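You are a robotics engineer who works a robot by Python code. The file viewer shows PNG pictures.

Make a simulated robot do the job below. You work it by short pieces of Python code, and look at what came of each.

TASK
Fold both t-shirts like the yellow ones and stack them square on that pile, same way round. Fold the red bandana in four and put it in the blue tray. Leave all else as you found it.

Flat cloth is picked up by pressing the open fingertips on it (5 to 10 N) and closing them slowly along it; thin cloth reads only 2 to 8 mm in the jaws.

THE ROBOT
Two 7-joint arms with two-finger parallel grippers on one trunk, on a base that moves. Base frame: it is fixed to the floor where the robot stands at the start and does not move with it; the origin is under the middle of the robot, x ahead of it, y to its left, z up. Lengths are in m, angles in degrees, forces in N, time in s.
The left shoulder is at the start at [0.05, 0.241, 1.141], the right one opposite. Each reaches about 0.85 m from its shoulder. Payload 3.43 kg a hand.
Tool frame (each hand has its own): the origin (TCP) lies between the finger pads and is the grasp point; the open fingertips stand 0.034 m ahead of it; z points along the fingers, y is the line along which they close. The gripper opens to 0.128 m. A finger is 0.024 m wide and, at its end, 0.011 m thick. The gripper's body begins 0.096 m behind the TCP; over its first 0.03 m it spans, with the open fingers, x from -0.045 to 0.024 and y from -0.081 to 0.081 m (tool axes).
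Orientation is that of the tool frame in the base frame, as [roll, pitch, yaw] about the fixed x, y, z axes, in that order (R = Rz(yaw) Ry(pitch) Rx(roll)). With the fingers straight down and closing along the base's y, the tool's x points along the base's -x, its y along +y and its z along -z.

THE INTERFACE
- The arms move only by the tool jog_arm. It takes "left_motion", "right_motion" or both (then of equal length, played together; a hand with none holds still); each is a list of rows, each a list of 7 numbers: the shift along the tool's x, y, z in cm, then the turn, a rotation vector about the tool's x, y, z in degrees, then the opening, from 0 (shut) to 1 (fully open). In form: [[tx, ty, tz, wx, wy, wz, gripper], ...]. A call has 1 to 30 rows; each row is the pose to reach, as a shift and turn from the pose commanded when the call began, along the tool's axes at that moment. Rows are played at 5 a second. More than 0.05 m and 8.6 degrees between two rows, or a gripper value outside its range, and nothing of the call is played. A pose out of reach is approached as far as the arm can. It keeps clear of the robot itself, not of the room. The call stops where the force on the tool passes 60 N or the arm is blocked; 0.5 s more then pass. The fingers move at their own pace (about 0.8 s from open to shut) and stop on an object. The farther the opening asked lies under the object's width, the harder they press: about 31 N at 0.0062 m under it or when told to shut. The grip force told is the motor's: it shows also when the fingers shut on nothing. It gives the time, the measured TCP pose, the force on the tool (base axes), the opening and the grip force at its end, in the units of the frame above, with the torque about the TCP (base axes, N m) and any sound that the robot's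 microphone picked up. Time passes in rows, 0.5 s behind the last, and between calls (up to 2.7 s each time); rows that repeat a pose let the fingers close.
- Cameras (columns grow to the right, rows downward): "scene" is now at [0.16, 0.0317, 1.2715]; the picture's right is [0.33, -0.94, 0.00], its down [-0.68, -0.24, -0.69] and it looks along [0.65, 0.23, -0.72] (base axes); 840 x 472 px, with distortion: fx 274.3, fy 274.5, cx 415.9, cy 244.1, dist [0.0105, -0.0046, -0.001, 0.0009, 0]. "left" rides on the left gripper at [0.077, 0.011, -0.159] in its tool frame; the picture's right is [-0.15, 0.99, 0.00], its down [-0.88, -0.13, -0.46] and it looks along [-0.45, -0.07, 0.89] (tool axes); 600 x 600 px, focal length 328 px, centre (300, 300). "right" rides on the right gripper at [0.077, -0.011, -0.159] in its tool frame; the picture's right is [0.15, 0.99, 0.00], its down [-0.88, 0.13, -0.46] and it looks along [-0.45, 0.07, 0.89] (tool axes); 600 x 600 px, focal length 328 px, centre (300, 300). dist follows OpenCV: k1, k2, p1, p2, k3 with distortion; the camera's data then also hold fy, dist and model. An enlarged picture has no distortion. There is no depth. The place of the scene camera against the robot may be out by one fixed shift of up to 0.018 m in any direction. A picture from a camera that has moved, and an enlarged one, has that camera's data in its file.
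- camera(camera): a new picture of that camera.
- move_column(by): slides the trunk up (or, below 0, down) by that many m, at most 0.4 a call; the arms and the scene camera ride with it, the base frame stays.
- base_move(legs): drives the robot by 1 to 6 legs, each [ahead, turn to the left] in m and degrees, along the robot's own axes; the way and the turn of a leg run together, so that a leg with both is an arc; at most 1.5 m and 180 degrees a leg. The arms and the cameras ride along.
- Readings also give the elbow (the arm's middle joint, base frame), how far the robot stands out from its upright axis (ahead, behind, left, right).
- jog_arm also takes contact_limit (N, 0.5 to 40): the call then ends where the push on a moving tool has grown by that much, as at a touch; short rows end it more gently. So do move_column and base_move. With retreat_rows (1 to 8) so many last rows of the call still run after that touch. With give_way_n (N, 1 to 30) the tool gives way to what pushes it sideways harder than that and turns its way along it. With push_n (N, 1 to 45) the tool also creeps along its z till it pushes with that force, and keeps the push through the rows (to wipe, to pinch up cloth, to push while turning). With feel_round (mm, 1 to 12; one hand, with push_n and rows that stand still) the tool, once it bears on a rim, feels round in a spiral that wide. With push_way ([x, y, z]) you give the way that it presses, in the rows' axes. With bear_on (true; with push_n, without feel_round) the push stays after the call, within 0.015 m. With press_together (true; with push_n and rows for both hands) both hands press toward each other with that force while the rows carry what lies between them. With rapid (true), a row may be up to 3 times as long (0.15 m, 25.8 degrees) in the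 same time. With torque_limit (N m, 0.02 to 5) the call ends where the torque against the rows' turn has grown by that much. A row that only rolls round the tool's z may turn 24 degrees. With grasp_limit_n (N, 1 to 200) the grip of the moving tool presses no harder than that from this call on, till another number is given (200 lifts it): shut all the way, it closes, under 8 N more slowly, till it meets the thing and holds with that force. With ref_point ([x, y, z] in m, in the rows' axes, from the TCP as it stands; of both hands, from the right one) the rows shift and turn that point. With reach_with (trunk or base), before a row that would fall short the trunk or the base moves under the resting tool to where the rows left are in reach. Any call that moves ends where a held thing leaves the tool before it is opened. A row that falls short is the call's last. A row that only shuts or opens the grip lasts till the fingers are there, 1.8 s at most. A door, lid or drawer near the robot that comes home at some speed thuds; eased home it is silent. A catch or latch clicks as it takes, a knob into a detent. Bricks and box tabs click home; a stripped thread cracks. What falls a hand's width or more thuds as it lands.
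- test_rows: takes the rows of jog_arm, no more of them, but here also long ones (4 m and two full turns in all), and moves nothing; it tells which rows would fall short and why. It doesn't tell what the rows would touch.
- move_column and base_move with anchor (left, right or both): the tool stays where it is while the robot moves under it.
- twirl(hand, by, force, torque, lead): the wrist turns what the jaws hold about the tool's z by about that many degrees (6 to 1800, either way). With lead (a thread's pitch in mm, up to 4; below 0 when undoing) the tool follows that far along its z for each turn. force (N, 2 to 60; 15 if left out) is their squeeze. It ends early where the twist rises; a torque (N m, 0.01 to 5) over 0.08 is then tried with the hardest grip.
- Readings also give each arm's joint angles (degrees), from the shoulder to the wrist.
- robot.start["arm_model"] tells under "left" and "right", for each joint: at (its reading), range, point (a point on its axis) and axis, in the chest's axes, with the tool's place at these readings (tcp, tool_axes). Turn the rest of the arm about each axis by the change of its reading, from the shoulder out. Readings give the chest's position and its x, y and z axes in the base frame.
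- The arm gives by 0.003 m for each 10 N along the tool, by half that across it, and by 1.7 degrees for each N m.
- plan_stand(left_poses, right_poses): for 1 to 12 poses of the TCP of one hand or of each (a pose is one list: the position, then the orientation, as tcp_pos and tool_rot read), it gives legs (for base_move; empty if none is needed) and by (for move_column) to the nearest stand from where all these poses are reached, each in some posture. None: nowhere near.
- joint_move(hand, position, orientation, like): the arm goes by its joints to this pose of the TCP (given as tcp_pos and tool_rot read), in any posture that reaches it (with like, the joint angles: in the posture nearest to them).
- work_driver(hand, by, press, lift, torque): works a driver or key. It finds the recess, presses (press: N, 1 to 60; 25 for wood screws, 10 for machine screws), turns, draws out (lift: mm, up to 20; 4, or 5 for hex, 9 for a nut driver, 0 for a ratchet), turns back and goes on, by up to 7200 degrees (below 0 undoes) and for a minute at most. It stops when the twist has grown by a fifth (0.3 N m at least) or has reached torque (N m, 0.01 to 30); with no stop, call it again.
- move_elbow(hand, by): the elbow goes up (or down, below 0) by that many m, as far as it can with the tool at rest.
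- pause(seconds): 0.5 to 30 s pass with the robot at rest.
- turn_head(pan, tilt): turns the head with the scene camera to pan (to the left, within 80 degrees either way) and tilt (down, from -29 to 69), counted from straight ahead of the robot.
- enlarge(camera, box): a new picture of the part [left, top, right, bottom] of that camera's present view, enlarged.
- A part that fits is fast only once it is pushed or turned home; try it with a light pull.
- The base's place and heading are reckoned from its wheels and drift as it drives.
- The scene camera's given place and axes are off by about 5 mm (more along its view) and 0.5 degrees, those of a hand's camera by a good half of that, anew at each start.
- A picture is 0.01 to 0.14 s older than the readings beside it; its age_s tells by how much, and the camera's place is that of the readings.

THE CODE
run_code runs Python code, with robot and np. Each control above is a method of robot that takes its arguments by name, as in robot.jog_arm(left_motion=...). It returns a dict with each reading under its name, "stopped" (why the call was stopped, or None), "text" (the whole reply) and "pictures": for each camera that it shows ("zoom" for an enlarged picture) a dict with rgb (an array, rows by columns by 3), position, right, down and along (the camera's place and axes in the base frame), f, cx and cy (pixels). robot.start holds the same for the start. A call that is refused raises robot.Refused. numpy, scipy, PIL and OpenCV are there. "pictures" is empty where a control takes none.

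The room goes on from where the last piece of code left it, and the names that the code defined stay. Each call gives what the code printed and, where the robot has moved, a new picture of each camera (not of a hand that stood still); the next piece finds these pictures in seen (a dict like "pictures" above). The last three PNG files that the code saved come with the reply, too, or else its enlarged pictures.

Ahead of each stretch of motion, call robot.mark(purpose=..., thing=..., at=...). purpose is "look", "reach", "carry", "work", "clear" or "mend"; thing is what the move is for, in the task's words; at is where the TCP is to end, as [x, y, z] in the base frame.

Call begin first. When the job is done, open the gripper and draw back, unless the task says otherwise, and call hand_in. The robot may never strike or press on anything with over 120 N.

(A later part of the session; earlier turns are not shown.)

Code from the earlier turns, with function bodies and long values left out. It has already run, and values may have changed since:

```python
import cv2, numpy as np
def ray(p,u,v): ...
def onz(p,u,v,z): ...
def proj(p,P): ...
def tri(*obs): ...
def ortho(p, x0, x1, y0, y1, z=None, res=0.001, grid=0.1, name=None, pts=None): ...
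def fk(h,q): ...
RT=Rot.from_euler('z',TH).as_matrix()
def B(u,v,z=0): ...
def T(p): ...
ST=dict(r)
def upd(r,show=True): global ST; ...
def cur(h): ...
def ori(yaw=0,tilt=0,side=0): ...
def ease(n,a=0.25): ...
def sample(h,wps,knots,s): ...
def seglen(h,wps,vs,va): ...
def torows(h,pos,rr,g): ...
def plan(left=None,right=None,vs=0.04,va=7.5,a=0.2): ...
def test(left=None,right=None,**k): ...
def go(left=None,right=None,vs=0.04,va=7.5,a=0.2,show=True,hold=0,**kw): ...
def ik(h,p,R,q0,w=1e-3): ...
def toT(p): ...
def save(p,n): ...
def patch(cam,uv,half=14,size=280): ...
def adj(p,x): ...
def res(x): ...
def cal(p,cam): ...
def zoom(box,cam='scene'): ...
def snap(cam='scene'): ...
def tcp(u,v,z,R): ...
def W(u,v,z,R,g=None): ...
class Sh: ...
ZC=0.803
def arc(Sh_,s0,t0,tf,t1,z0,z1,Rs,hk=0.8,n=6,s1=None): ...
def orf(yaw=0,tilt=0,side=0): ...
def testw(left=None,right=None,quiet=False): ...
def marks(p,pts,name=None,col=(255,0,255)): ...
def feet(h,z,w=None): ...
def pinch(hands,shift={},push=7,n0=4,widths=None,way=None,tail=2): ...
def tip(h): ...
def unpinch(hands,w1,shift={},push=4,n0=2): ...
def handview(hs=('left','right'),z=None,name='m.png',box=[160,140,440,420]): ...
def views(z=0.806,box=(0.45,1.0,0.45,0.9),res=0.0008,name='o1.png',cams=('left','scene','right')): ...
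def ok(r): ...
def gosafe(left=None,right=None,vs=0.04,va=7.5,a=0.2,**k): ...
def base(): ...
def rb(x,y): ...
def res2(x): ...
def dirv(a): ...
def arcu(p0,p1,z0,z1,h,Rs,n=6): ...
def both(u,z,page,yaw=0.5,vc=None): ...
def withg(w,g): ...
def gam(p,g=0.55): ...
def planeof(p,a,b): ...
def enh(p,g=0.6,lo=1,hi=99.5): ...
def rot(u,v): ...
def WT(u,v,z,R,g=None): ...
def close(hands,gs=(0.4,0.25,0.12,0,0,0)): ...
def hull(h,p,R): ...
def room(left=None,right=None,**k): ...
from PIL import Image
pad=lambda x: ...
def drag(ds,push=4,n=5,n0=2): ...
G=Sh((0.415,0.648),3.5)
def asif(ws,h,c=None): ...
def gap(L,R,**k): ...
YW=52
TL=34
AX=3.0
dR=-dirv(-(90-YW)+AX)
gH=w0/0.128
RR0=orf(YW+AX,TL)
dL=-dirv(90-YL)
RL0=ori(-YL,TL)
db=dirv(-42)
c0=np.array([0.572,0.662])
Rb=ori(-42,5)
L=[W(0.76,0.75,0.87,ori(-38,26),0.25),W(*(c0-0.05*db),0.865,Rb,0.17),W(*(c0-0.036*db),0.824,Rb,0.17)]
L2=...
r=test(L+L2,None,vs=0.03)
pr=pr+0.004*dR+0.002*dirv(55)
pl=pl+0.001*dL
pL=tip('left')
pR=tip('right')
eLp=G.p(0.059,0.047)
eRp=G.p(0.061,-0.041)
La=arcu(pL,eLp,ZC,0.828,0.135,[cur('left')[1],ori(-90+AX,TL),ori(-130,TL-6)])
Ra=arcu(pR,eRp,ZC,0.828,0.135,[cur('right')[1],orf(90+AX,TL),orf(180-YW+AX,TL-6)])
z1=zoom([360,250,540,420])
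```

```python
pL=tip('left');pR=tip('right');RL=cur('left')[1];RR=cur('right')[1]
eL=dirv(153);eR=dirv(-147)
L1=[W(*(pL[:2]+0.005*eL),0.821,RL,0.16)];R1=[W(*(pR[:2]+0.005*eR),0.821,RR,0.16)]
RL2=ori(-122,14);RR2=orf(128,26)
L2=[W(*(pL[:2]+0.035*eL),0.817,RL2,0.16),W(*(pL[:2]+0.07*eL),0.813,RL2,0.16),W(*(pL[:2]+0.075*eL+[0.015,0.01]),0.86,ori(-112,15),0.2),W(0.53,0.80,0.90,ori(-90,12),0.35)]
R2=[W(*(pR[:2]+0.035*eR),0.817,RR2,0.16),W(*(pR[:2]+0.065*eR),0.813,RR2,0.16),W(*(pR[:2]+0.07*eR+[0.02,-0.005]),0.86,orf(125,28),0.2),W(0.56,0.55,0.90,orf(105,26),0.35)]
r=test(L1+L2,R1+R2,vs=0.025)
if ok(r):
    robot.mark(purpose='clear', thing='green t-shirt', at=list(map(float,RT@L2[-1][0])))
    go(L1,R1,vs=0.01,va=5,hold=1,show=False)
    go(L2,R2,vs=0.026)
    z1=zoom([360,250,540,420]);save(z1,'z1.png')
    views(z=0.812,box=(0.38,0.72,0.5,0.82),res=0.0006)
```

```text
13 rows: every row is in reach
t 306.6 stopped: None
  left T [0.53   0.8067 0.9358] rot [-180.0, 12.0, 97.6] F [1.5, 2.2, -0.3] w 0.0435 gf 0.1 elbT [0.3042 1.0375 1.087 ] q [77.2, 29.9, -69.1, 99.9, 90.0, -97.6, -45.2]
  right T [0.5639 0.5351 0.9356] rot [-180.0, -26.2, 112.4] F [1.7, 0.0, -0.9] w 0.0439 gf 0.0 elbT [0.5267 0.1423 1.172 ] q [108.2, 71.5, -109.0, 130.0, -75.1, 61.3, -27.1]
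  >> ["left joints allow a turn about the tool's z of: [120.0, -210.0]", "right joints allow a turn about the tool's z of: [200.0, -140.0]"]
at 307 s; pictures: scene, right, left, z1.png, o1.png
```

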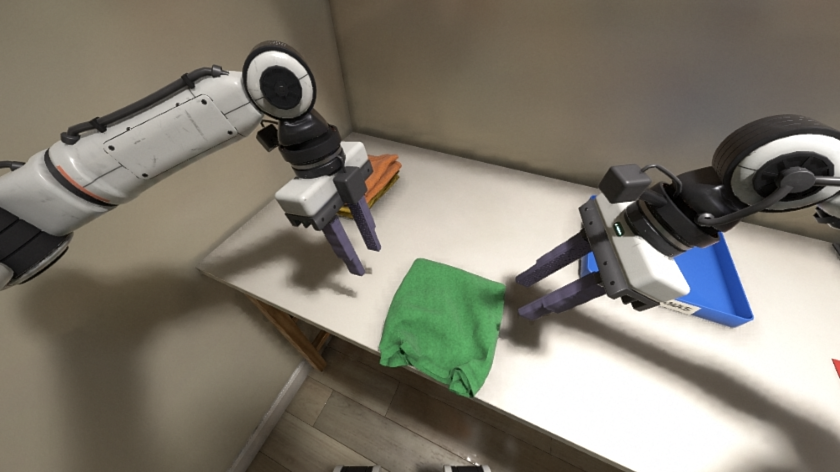

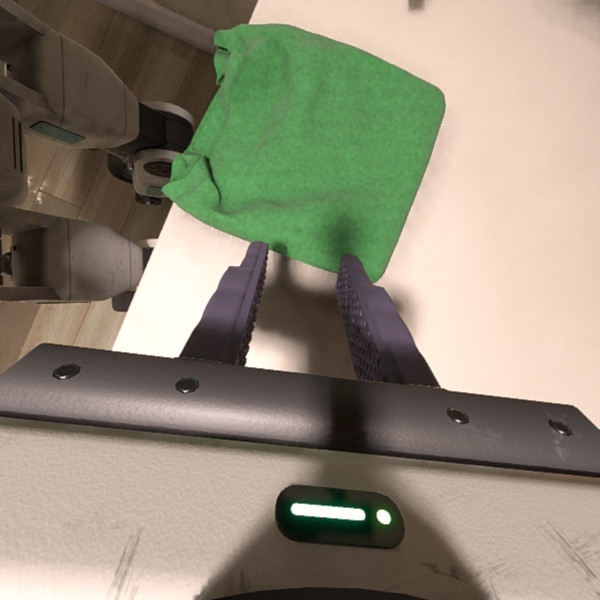

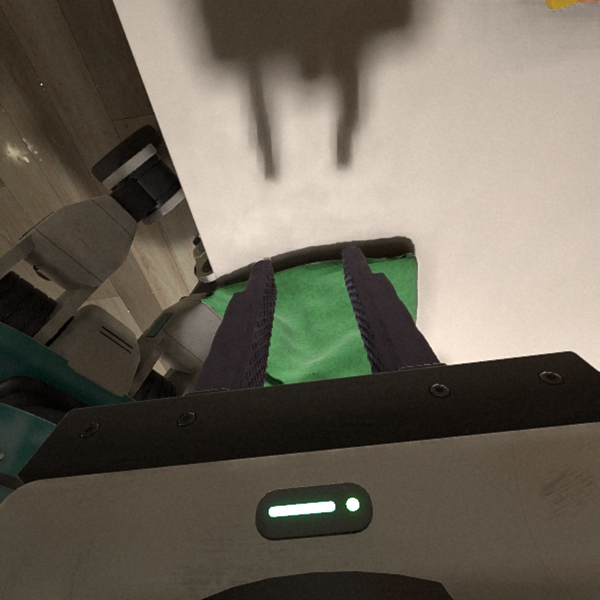

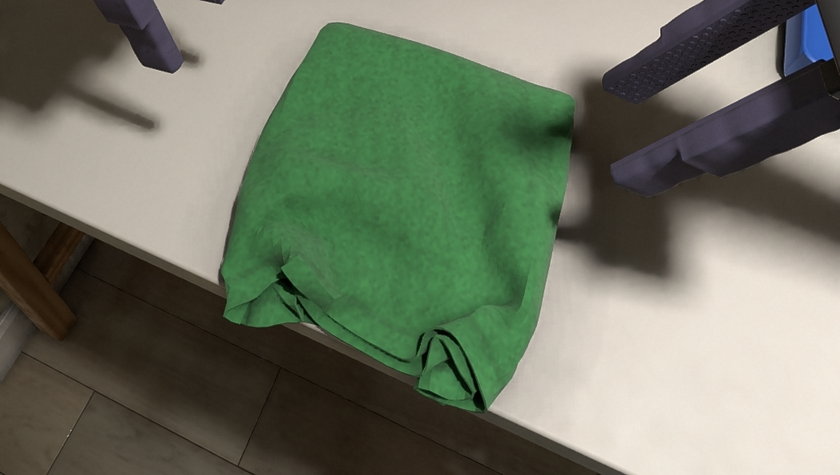

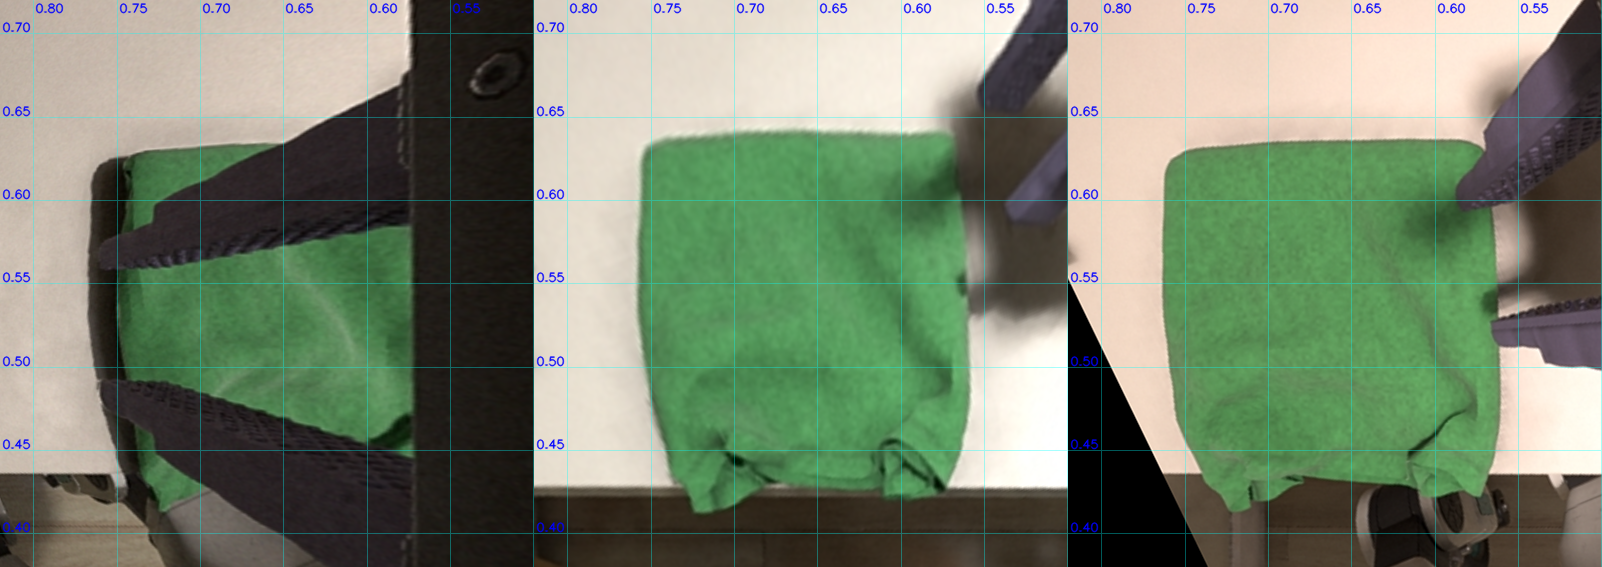

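```python
w0=0.044;gH=w0/0.128
A=both(0.617,0.842,-11,2.5,0.665);B=both(0.617,0.826,-11,2.5,0.665)
L=[W(0.595,0.745,0.875,ori(-88,2,-7),gH),withg(A[0],gH),withg(B[0],gH)]
R=[W(0.605,0.585,0.875,orf(95,29,7),gH),withg(A[1],gH),withg(B[1],gH)]
print(gap(L,R))
robot.mark(purpose='reach', thing='green t-shirt', at=list(map(float,RT@L[-1][0])))
gosafe(L,R,vs=0.03)
zl,zr=handview(z=0.808)
print(tip('left'),tip('right'))
```

```text
[0.19  0.143 0.098 0.054 0.052]
t 308.3 stopped: None
  left T [0.6203 0.7216 0.8597] rot [-169.2, -1.9, 99.5] F [1.6, 3.0, 1.0] w 0.0435 gf 0.1 elbT [0.4089 0.8736 1.091 ] q [80.1, -6.4, -82.7, 53.6, 82.2, -100.5, -51.8]
  right T [0.6262 0.5917 0.8608] rot [-167.1, -29.2, 93.8] F [1.5, 2.0, 0.0] w 0.0439 gf 0.1 elbT [0.5763 0.2055 1.151 ] q [95.3, 57.0, -111.6, 107.8, -67.9, 49.2, -27.7]
  >> ["left joints allow a turn about the tool's z of: [120.0, -220.0]", "right joints allow a turn about the tool's z of: [220.0, -150.0]"]
[0.6139 0.7225 0.8259] [0.6197 0.6083 0.826 ]
at 308 s; pictures: scene, right, left, m.png
```

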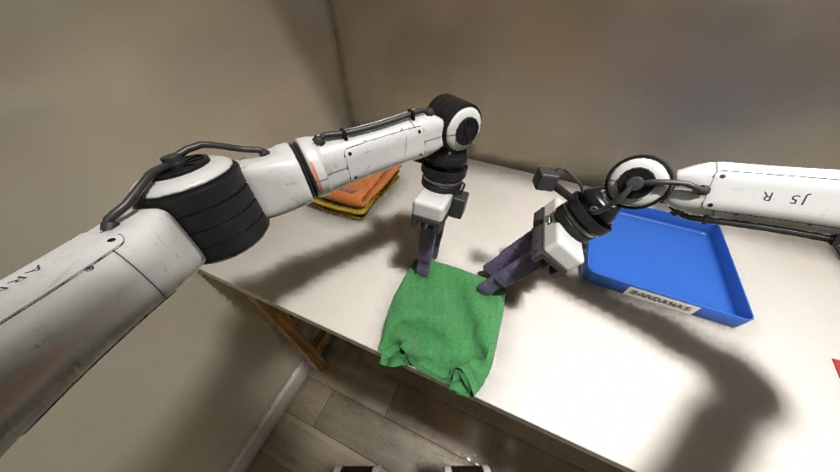

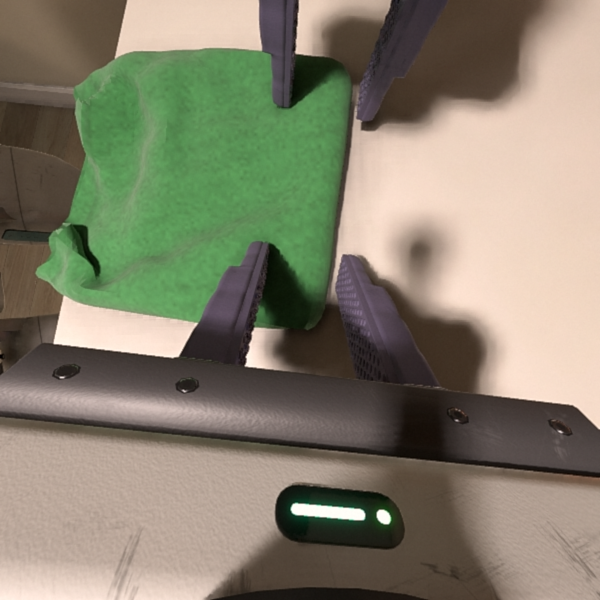

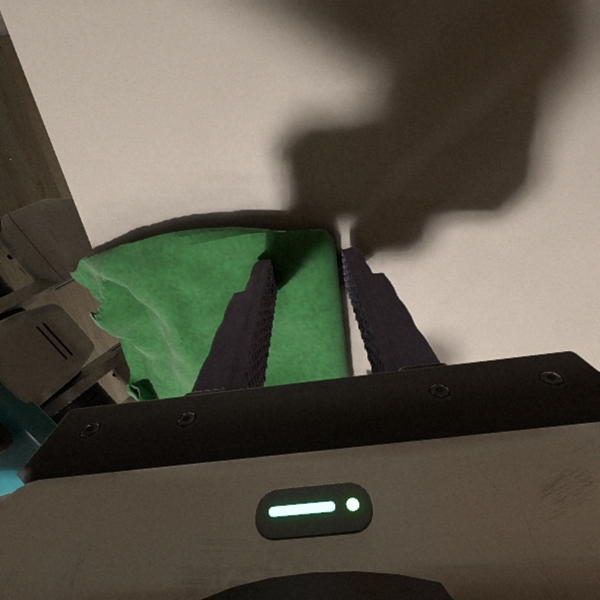

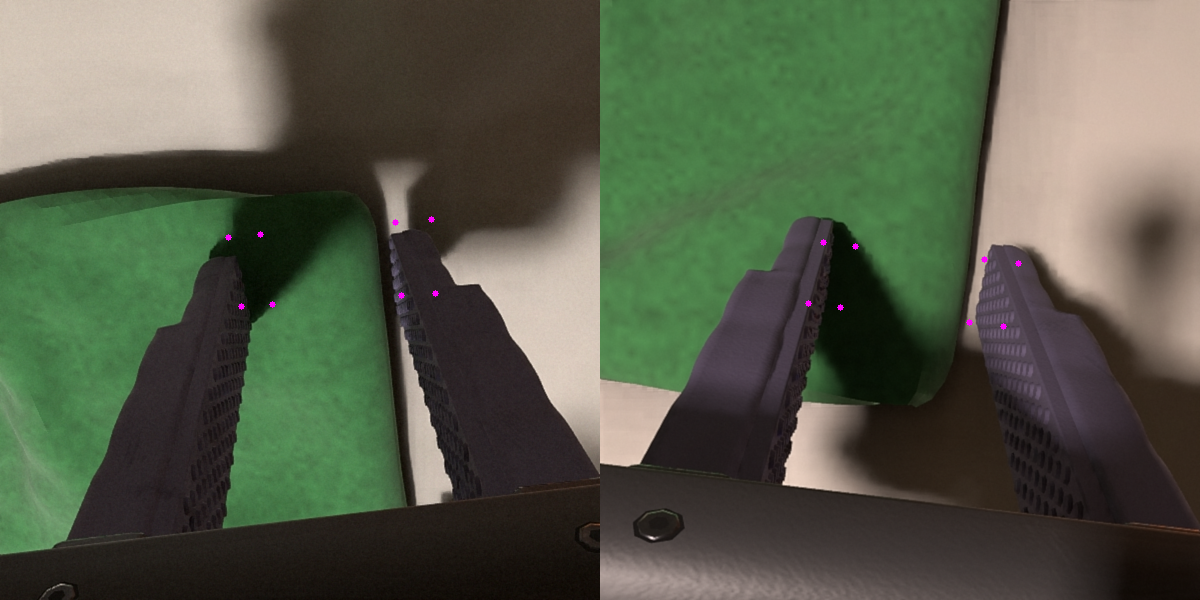

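```python
B=both(0.615,0.809,-11,2.5,0.665)
gosafe([B[0]],[B[1]],vs=0.012,show=False)
pinch(['left','right'],{'left':dirv(182.5),'right':dirv(182.5)},push=6,tail=3,n0=3,widths=[0.038,0.032,0.026,0.020,0.014,0.0])
zl,zr=handview(z=0.808)
print(tip('left'),tip('right'))
z1=zoom([370,235,530,410]);save(z1,'z1.png')
```

```text
t 311.7 stopped: None
  left T [0.602  0.7187 0.844 ] rot [-169.2, -1.8, 99.6] F [4.2, 1.3, 7.1] w 0.0084 gf 21.8 elbT [0.4027 0.8875 1.077 ] q [77.5, -3.4, -82.9, 60.5, 81.2, -99.9, -47.9]
  right T [0.6066 0.5929 0.8412] rot [-167.8, -30.1, 93.5] F [1.5, 3.5, 6.8] w 0.008 gf 23.6 elbT [0.5738 0.2018 1.144 ] q [93.1, 57.8, -113.2, 111.8, -73.3, 44.2, -23.6]
  >> ['left_mean force: [4.16, 1.51, 7.74]', 'right_mean force: [1.35, 3.2, 6.64]', "left joints allow a turn about the tool's z of: [120.0, -220.0]", "right joints allow a turn about the tool's z of: [210.0, -150.0]"]
[0.5956 0.7195 0.8102] [0.6006 0.61   0.8064]
at 312 s; pictures: scene, right, left, m.png, z1.png
```

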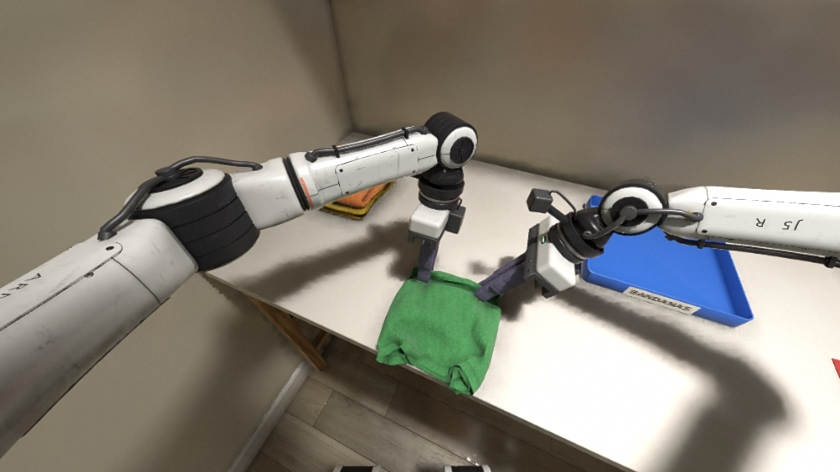

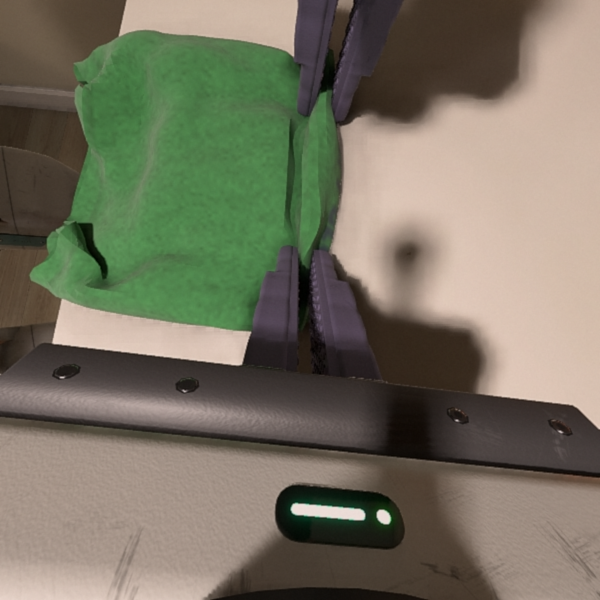

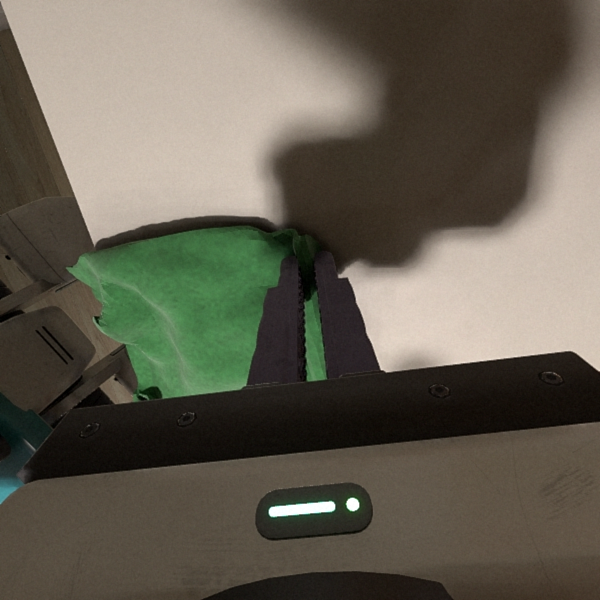

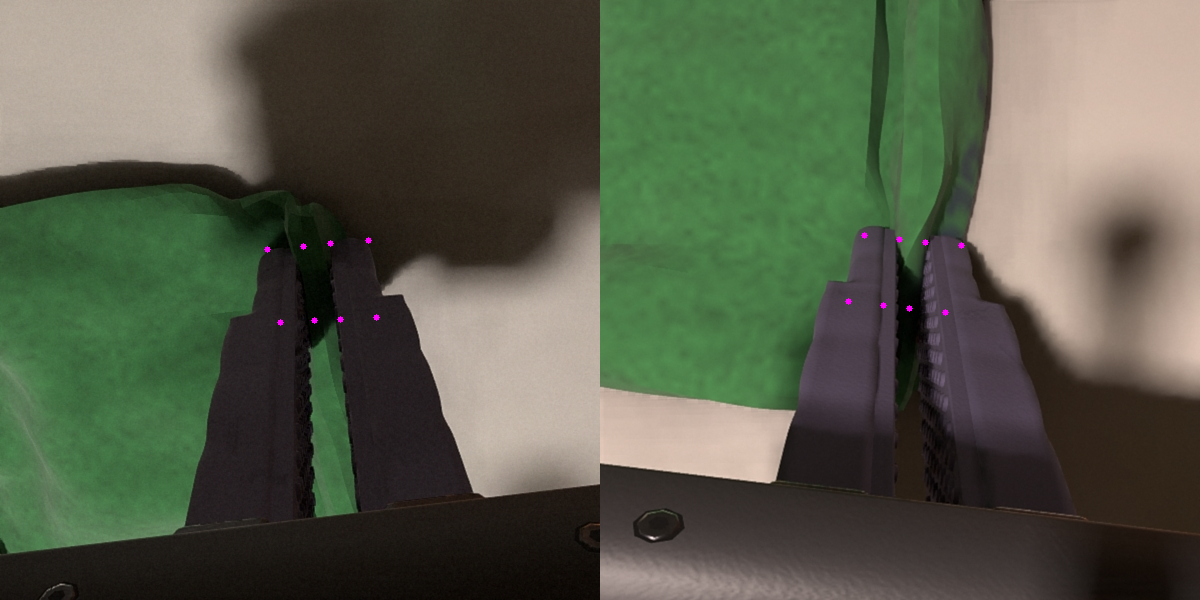

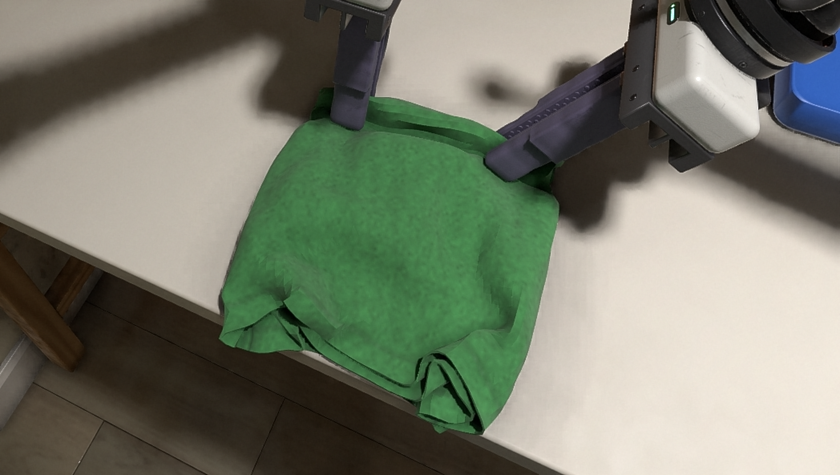

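```python
hw=0.0555
P=[both(0.595,0.87,-5,2.5,0.665),both(0.60,0.96,10,2.5,0.675),both(0.65,1.04,30,2,0.73),both(0.71,1.07,45,1,0.82)]
L=[p[0] for p in P];R=[p[1] for p in P]
room(L,R)
robot.mark(purpose='carry', thing='green t-shirt', at=list(map(float,RT@np.array([0.70,1.06,0.90]))))
gosafe(L,R,vs=0.028)
upd(robot.base_move(legs=[[0.04,0]]));print(base(),tip('left'),tip('right'))
z1=zoom([250,40,520,260]);save(z1,'z1.png')
```

```text
left shelf gap 0.152 max v 0.973 max u 0.731 min z 0.818 min z over pile 1.22
right shelf gap 0.145 max v 0.775 max u 0.737 min z 0.815 min z over pile None
t 315.7 stopped: None
  left T [0.6855 0.8727 1.091 ] rot [135.3, -1.5, 99.6] F [2.3, 3.2, -1.0] w 0.0072 gf 18.1 elbT [0.3029 1.0437 1.157 ] q [91.8, 31.3, -71.0, 98.2, 62.5, -77.9, -46.6]
  right T [0.6895 0.7499 1.0884] rot [131.5, -20.2, 120.7] F [0.2, 1.6, 0.0] w 0.0072 gf 21.2 elbT [0.5859 0.3343 1.276 ] q [119.8, 29.5, -105.9, 111.8, -117.0, 61.1, 14.5]
  >> ["left joints allow a turn about the tool's z of: [130.0, -270.0]", "right joints allow a turn about the tool's z of: [210.0, -210.0]"]
t 317.1 stopped: None
  left T [0.7219 0.889  1.0911] rot [135.3, -1.5, 99.6] F [2.7, 2.7, 0.3] w 0.0072 gf 18.6 elbT [0.3394 1.0601 1.157 ] q [91.8, 31.3, -71.0, 98.2, 62.5, -78.0, -46.6]
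  right T [0.7259 0.7662 1.0887] rot [131.5, -20.2, 120.7] F [1.9, 1.5, -0.2] w 0.0072 gf 21.0 elbT [0.6224 0.3508 1.276 ] q [119.8, 29.5, -105.9, 111.8, -117.0, 61.1, 14.5]
(array([0.2029, 0.5768]), 24.1) [0.7458 0.8906 1.0666] [0.7462 0.7834 1.0634]
at 317 s; pictures: scene, right, left, z1.png
```

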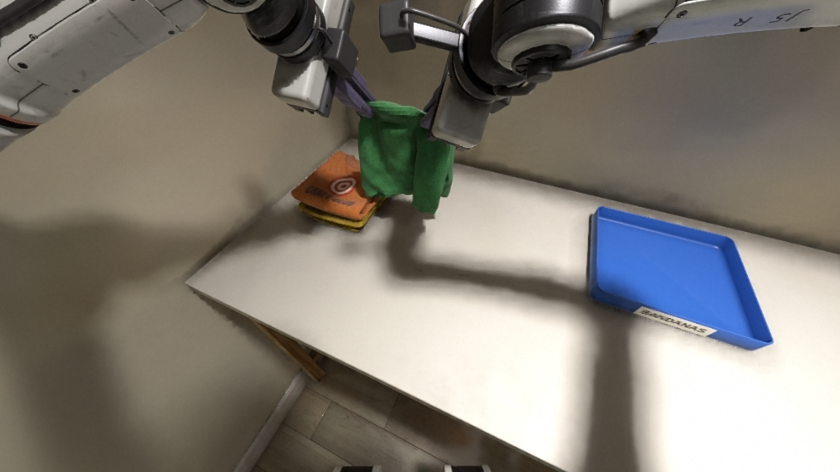

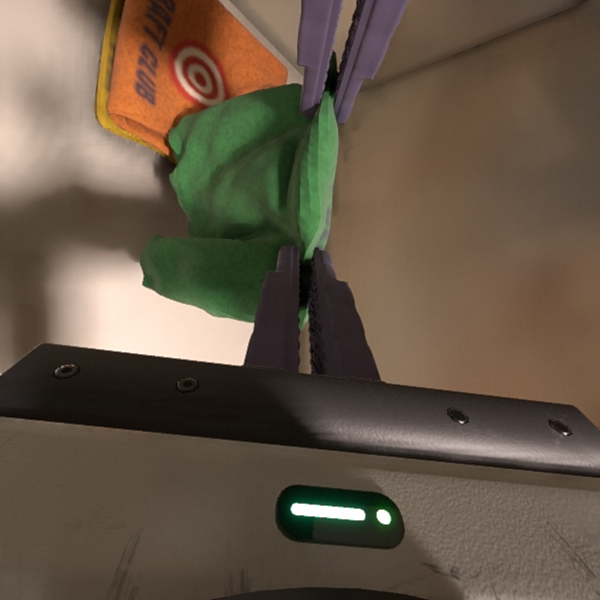

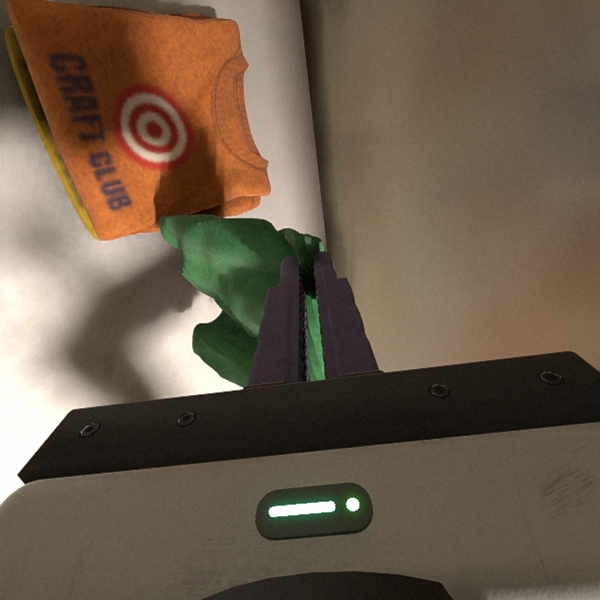

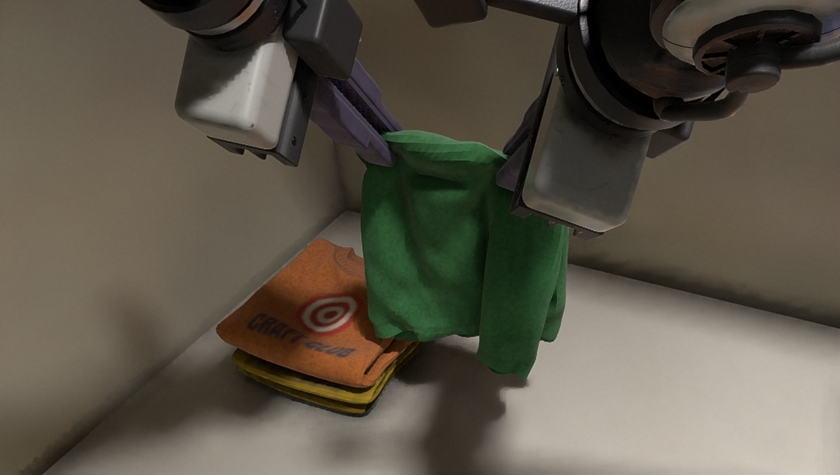

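```python
sl_=snap('left');sr_=snap('right');z1=zoom([250,40,520,260])
ims=[ortho(q,0.62,0.96,0.85,1.15,z=0.858,res=0.0005,grid=0.05) for q in (sl_,z1,sr_)]
Image.fromarray(np.hstack(ims)).save('o1.png')
print('near-left',tri((z1,216,328),(sl_,14,0)))
print('near-right',tri((z1,372,386),(sl_,100,239),(sr_,165,153)))
print('target',tri((z1,328,314),(sl_,153,126),(sr_,200,74)))
print('hem R',tri((z1,522,378),(sr_,145,282)))
print('hem L',tri((z1,376,338),(sl_,162,222),(sr_,170,135)))
```

```text
near-left (array([0.6837, 1.0849, 0.8726]), [0.0015480718886821082, 0.0015480718886823092])
near-right (array([0.7073, 0.9092, 0.8479]), [0.011339556918002747, 0.022644126242020956, 0.033496672994118425])
target (array([0.7598, 1.0029, 0.8623]), [0.0011650799292591912, 0.0009158295802661019, 0.0015756765821353777])
hem R (array([0.7337, 0.7641, 0.8792]), [0.0001860333064779108, 0.00018603330647787452])
hem L (array([0.7337, 0.9186, 0.8759]), [0.0041703781568381915, 0.0025774821524860827, 0.0032472061638699657])
at 320 s; pictures: o1.png
```

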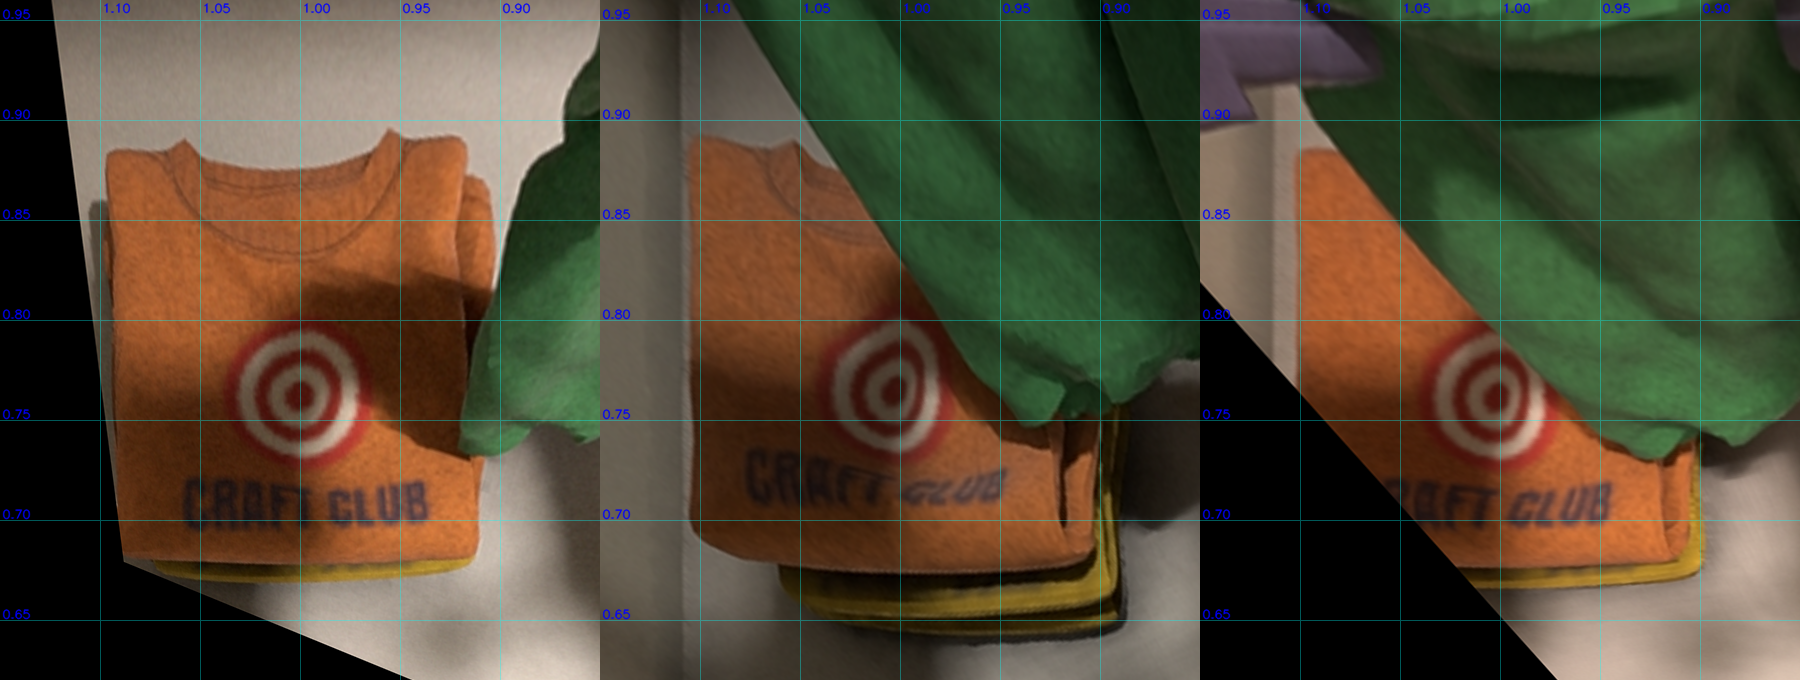

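```python
hw=0.0565;VC=1.000
P1=[both(0.81,1.08,52,1,0.93),both(0.89,1.075,58),both(0.925,1.055,58),both(0.925,1.037,58)]
P2=[both(0.89,1.036,58),both(0.85,1.022,58),both(0.81,0.993,58),both(0.77,0.955,60),both(0.735,0.917,63),both(0.705,0.89,66)]
L=[p[0] for p in P1+P2];R=[p[1] for p in P1+P2]
room(L,R);test(L,R,vs=0.025);print(gap(L,R))
```

```text
left shelf gap 0.122 max v 1.154 max u 0.941 min z 0.863 min z over pile 0.863
right shelf gap 0.116 max v 0.954 max u 0.947 min z 0.855 min z over pile 0.863
25 rows: every row is in reach
[0.049 0.05  0.051 0.051 0.052 0.052 0.052 0.052 0.052 0.052 0.052 0.052 0.052 0.052 0.052 0.052]
at 321 s; pictures: scene
```

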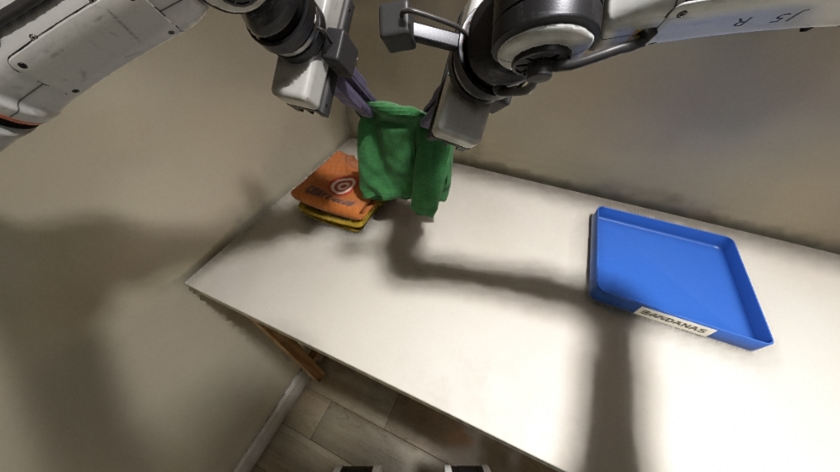

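```python
gosafe([p[0] for p in P1],[p[1] for p in P1],vs=0.025)
z1=zoom([270,60,450,240]);save(z1,'z1.png')
sl_=snap('left');sr_=snap('right')
```

```text
t 324.4 stopped: None
  left T [0.8955 1.0559 1.0555] rot [122.1, -0.8, 99.5] F [3.2, 1.7, 0.1] w 0.0072 gf 18.9 elbT [0.404  0.9912 1.131 ] q [86.3, 13.6, -62.8, 33.6, 71.3, -43.5, -97.4]
  right T [0.9011 0.9266 1.0554] rot [118.4, -15.5, 124.2] F [2.2, 3.4, -0.9] w 0.007 gf 20.8 elbT [0.6076 0.5322 1.19  ] q [100.2, -3.2, -109.1, 45.3, -122.3, 38.9, -8.6]
  >> ["left joints allow a turn about the tool's z of: [70.0, -280.0]", "right joints allow a turn about the tool's z of: [200.0, -170.0]"]
at 325 s; pictures: scene, right, left, z1.png
```

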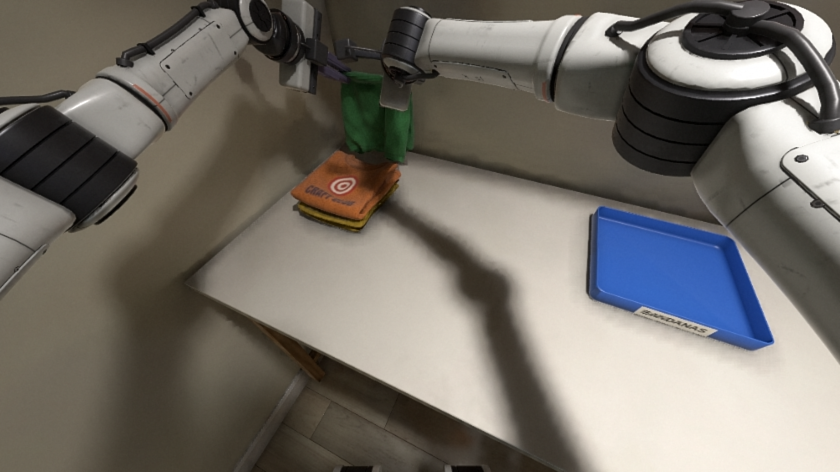

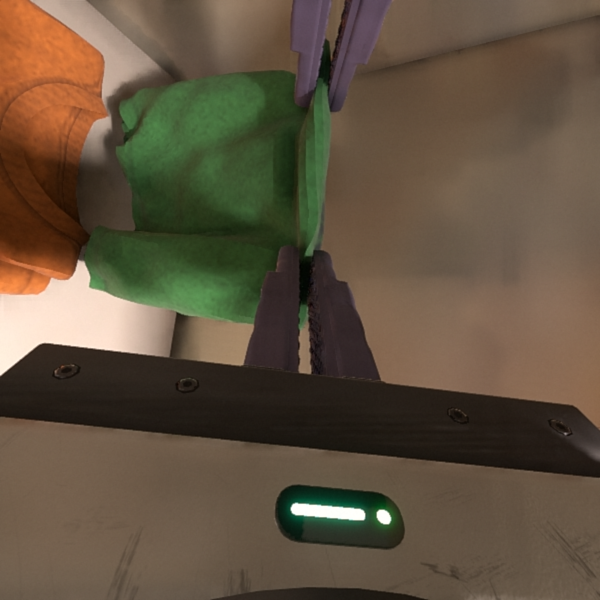

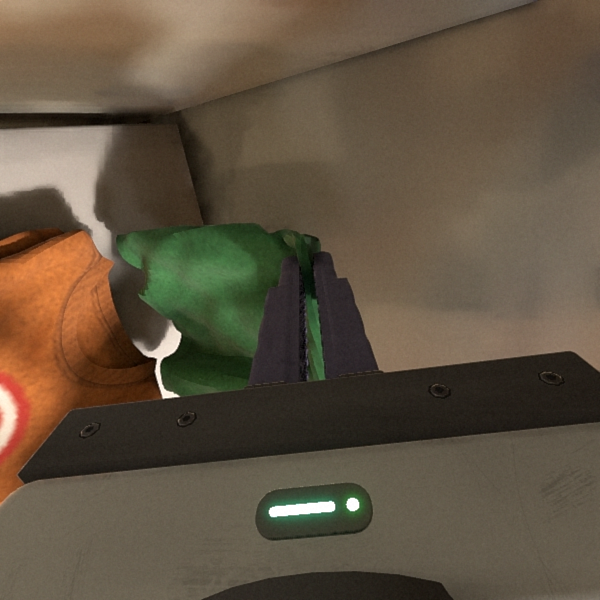

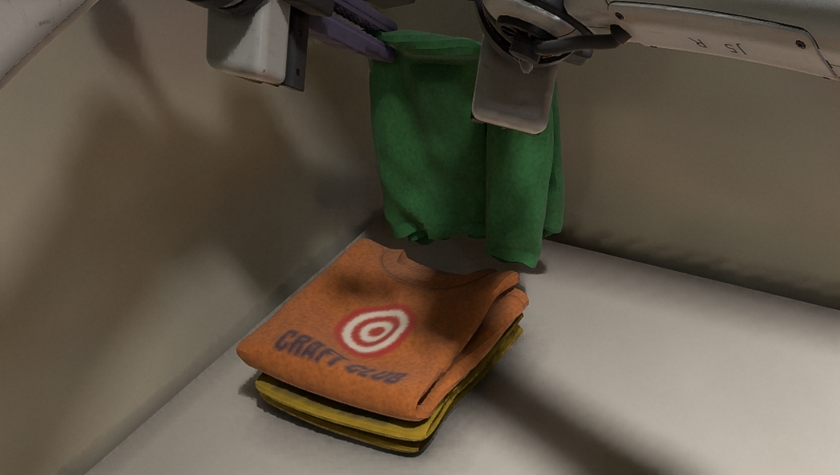

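```python
print('hem L',tri((z1,398,237),(sl_,118,240),(sr_,120,106)))
print('hem R',tri((z1,527,267),(sr_,91,288)))
print('hem R2',tri((z1,490,253),(sr_,86,256)))
print('hem mid',tri((z1,425,243),(sl_,141,295),(sr_,117,150)))
print('orange far L',tri((z1,362,237),(sl_,85,230)))
print('orange collar L',tri((z1,401,249),(sl_,111,262),(sr_,108,116)))
print('orange far R',tri((z1,515,271),(sr_,72,276)))
```

```text
hem L (array([0.9107, 1.0767, 0.8508]), [0.004569113729700745, 0.0023589235369512003, 0.003902262348232169])
hem R (array([0.8983, 0.9146, 0.8682]), [0.0006354719114067, 0.0006354719114068401])
hem R2 (array([0.8758, 0.9382, 0.8916]), [0.0035186358466003185, 0.003518635846600084])
hem mid (array([0.9027, 1.0311, 0.8649]), [0.00222815729337349, 0.0025433032182005646, 0.0003910155290127004])
orange far L (array([0.882 , 1.0956, 0.8655]), [0.00037510025236739744, 0.0003751002523676202])
orange collar L (array([0.8989, 1.0622, 0.8497]), [0.0008711701650113892, 0.0008237948081939172, 0.0008472068291786008])
orange far R (array([0.8823, 0.9206, 0.8713]), [0.0003922801033765028, 0.0003922801033761817])
at 325 s; pictures: none, as the robot has not moved
```

```python
VC=1.002
P2=[both(0.905,1.026,58),both(0.87,1.018,58),both(0.835,1.004,58),both(0.80,0.98,59),both(0.765,0.95,60),both(0.738,0.921,62)]
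gosafe([p[0] for p in P2],[p[1] for p in P2],vs=0.02)
z1=zoom([270,110,450,250]);save(z1,'z1.png')
views(z=0.875,box=(0.62,0.97,0.85,1.15),res=0.0006)
```

```text
t 328.9 stopped: None
  left T [0.7072 1.0571 0.9368] rot [117.8, -1.3, 99.7] F [2.9, 2.0, 1.7] w 0.0072 gf 18.0 elbT [0.2044 1.1079 1.049 ] q [59.1, 54.9, -65.7, 98.2, 42.2, -33.6, -56.4]
  right T [0.7126 0.929  0.9376] rot [114.8, -13.5, 124.8] F [3.4, 1.5, -0.5] w 0.007 gf 21.3 elbT [0.6006 0.5482 1.166 ] q [96.4, -6.6, -117.5, 82.4, -152.6, 66.8, 35.1]
  >> ["left joints allow a turn about the tool's z of: [210.0, -310.0]", "right joints allow a turn about the tool's z of: [150.0, -60.0]"]
at 329 s; pictures: scene, right, left, z1.png, o1.png
```

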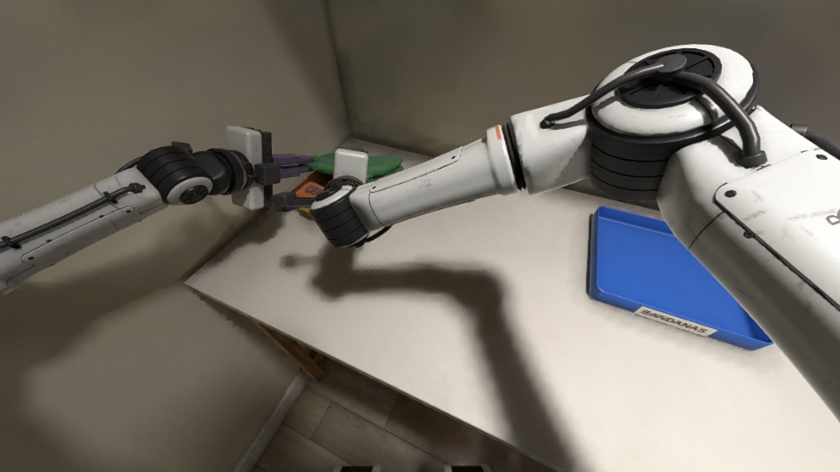

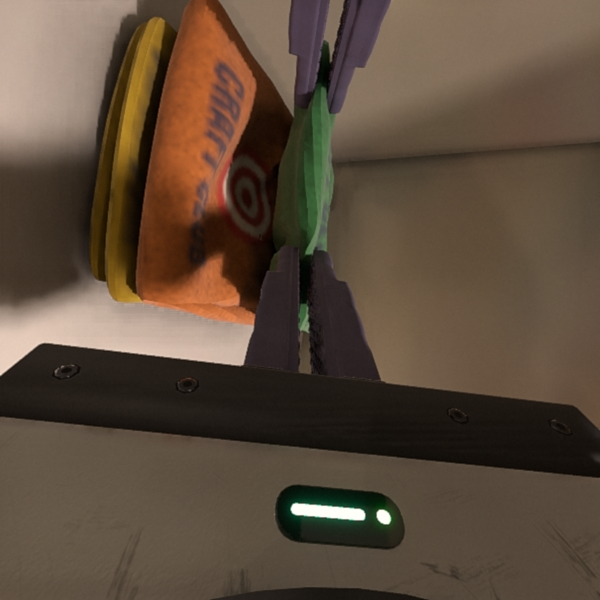

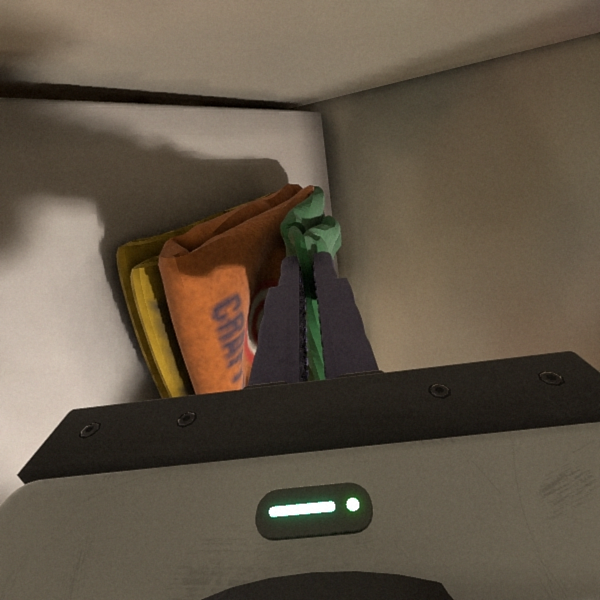

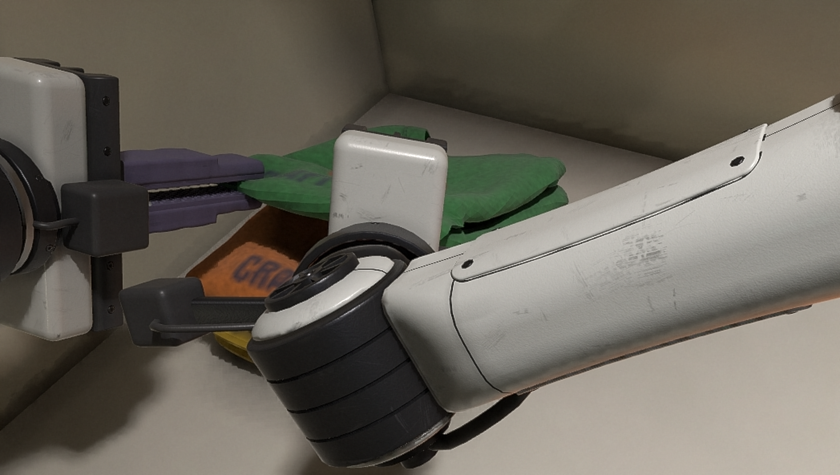

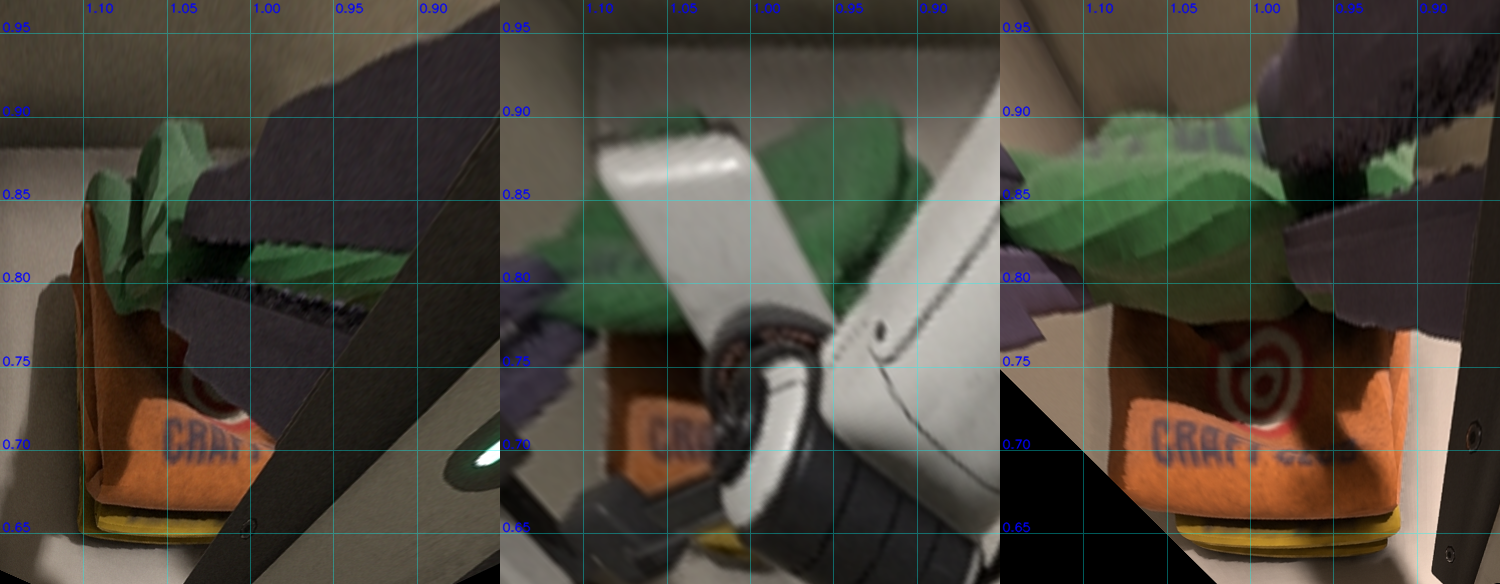

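```python
P3=[both(0.718,0.90,59),both(0.701,0.889,56)]
r=gosafe([p[0] for p in P3],[p[1] for p in P3],vs=0.015)
A=both(0.699,0.891,54)
P4=[both(0.68,0.888,50),both(0.655,0.885,44),both(0.635,0.886,38)]
L2=[withg(p[0],0.18) for p in P4]+[W(0.61,1.03,0.92,ori(-85,0,25),0.25),W(0.58,0.93,0.98,ori(-60,8,15),0.3)]
R2=[withg(p[1],0.18) for p in P4]+[W(0.62,0.90,0.92,orf(90,28,-25),0.25),W(0.68,0.70,0.97,orf(80,20,-5),0.3)]
r=test([withg(A[0],0.18)]+L2,[withg(A[1],0.18)]+R2,vs=0.025)
room(L2,R2)
if ok(r) and ST['left_elbow'] is not None if 'left_elbow' in ST else ok(r):
    robot.mark(purpose='clear', thing='green t-shirt', at=list(map(float,RT@L2[-1][0])))
    go([withg(A[0],0.18)],[withg(A[1],0.18)],vs=0.01,va=4,hold=1,show=False)
    go(L2[:3],R2[:3],vs=0.018,va=5)
    go(L2[3:],R2[3:])
    z1=zoom([270,120,430,250]);save(z1,'z1.png')
    views(z=0.88,box=(0.62,0.97,0.85,1.15),res=0.0006)
```

```text
t 331.3 stopped: None
  left T [0.6729 1.0575 0.9079] rot [124.0, -0.8, 99.7] F [2.2, 1.3, 0.6] w 0.0072 gf 17.9 elbT [0.1849 1.1135 1.059 ] q [59.4, 59.1, -69.1, 101.9, 46.5, -36.1, -57.2]
  right T [0.6771 0.9278 0.909 ] rot [120.1, -16.0, 123.4] F [0.7, 2.2, -0.9] w 0.007 gf 21.4 elbT [0.5983 0.5536 1.152 ] q [93.5, -7.5, -116.1, 84.6, -150.8, 68.4, 37.1]
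  >> ["left joints allow a turn about the tool's z of: [190.0, -310.0]", "right joints allow a turn about the tool's z of: [150.0, -60.0]"]
16 rows: every row is in reach
left shelf gap 0.215 max v 1.157 max u 0.711 min z 0.865 min z over pile 0.865
right shelf gap 0.104 max v 0.956 max u 0.745 min z 0.865 min z over pile 0.865
t 333.3 stopped: None
  left T [0.613  1.0569 0.9136] rot [141.6, -1.6, 98.9] F [2.3, 2.8, 0.8] w 0.0232 gf 0.1 elbT [0.1749 1.1218 1.089 ] q [68.1, 63.0, -70.6, 106.7, 64.8, -57.0, -66.8]
  right T [0.6173 0.9278 0.9151] rot [138.1, -23.3, 117.7] F [0.8, 1.0, -0.1] w 0.0232 gf 0.1 elbT [0.6049 0.5426 1.164 ] q [95.3, -5.1, -107.1, 89.3, -134.1, 65.6, 34.3]
  >> ["left joints allow a turn about the tool's z of: [110.0, -310.0]", "right joints allow a turn about the tool's z of: [170.0, -110.0]"]
t 335.5 stopped: None
  left T [0.5707 0.9298 1.0143] rot [165.0, 7.5, 125.5] F [1.2, 4.1, 0.7] w 0.0372 gf 0.0 elbT [0.2778 1.0984 1.137 ] q [86.9, 44.7, -67.6, 109.6, 83.3, -97.3, -22.2]
  right T [0.6748 0.6893 1.0051] rot [174.9, -20.0, 89.3] F [-0.8, 2.6, 0.4] w 0.0382 gf 0.0 elbT [0.6426 0.3128 1.1961] q [102.1, 38.8, -89.2, 108.1, -87.7, 76.5, 13.5]
  >> ["left joints allow a turn about the tool's z of: [150.0, -200.0]", "right joints allow a turn about the tool's z of: [160.0, -180.0]"]
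at 336 s; pictures: scene, right, left, z1.png, o1.png
```

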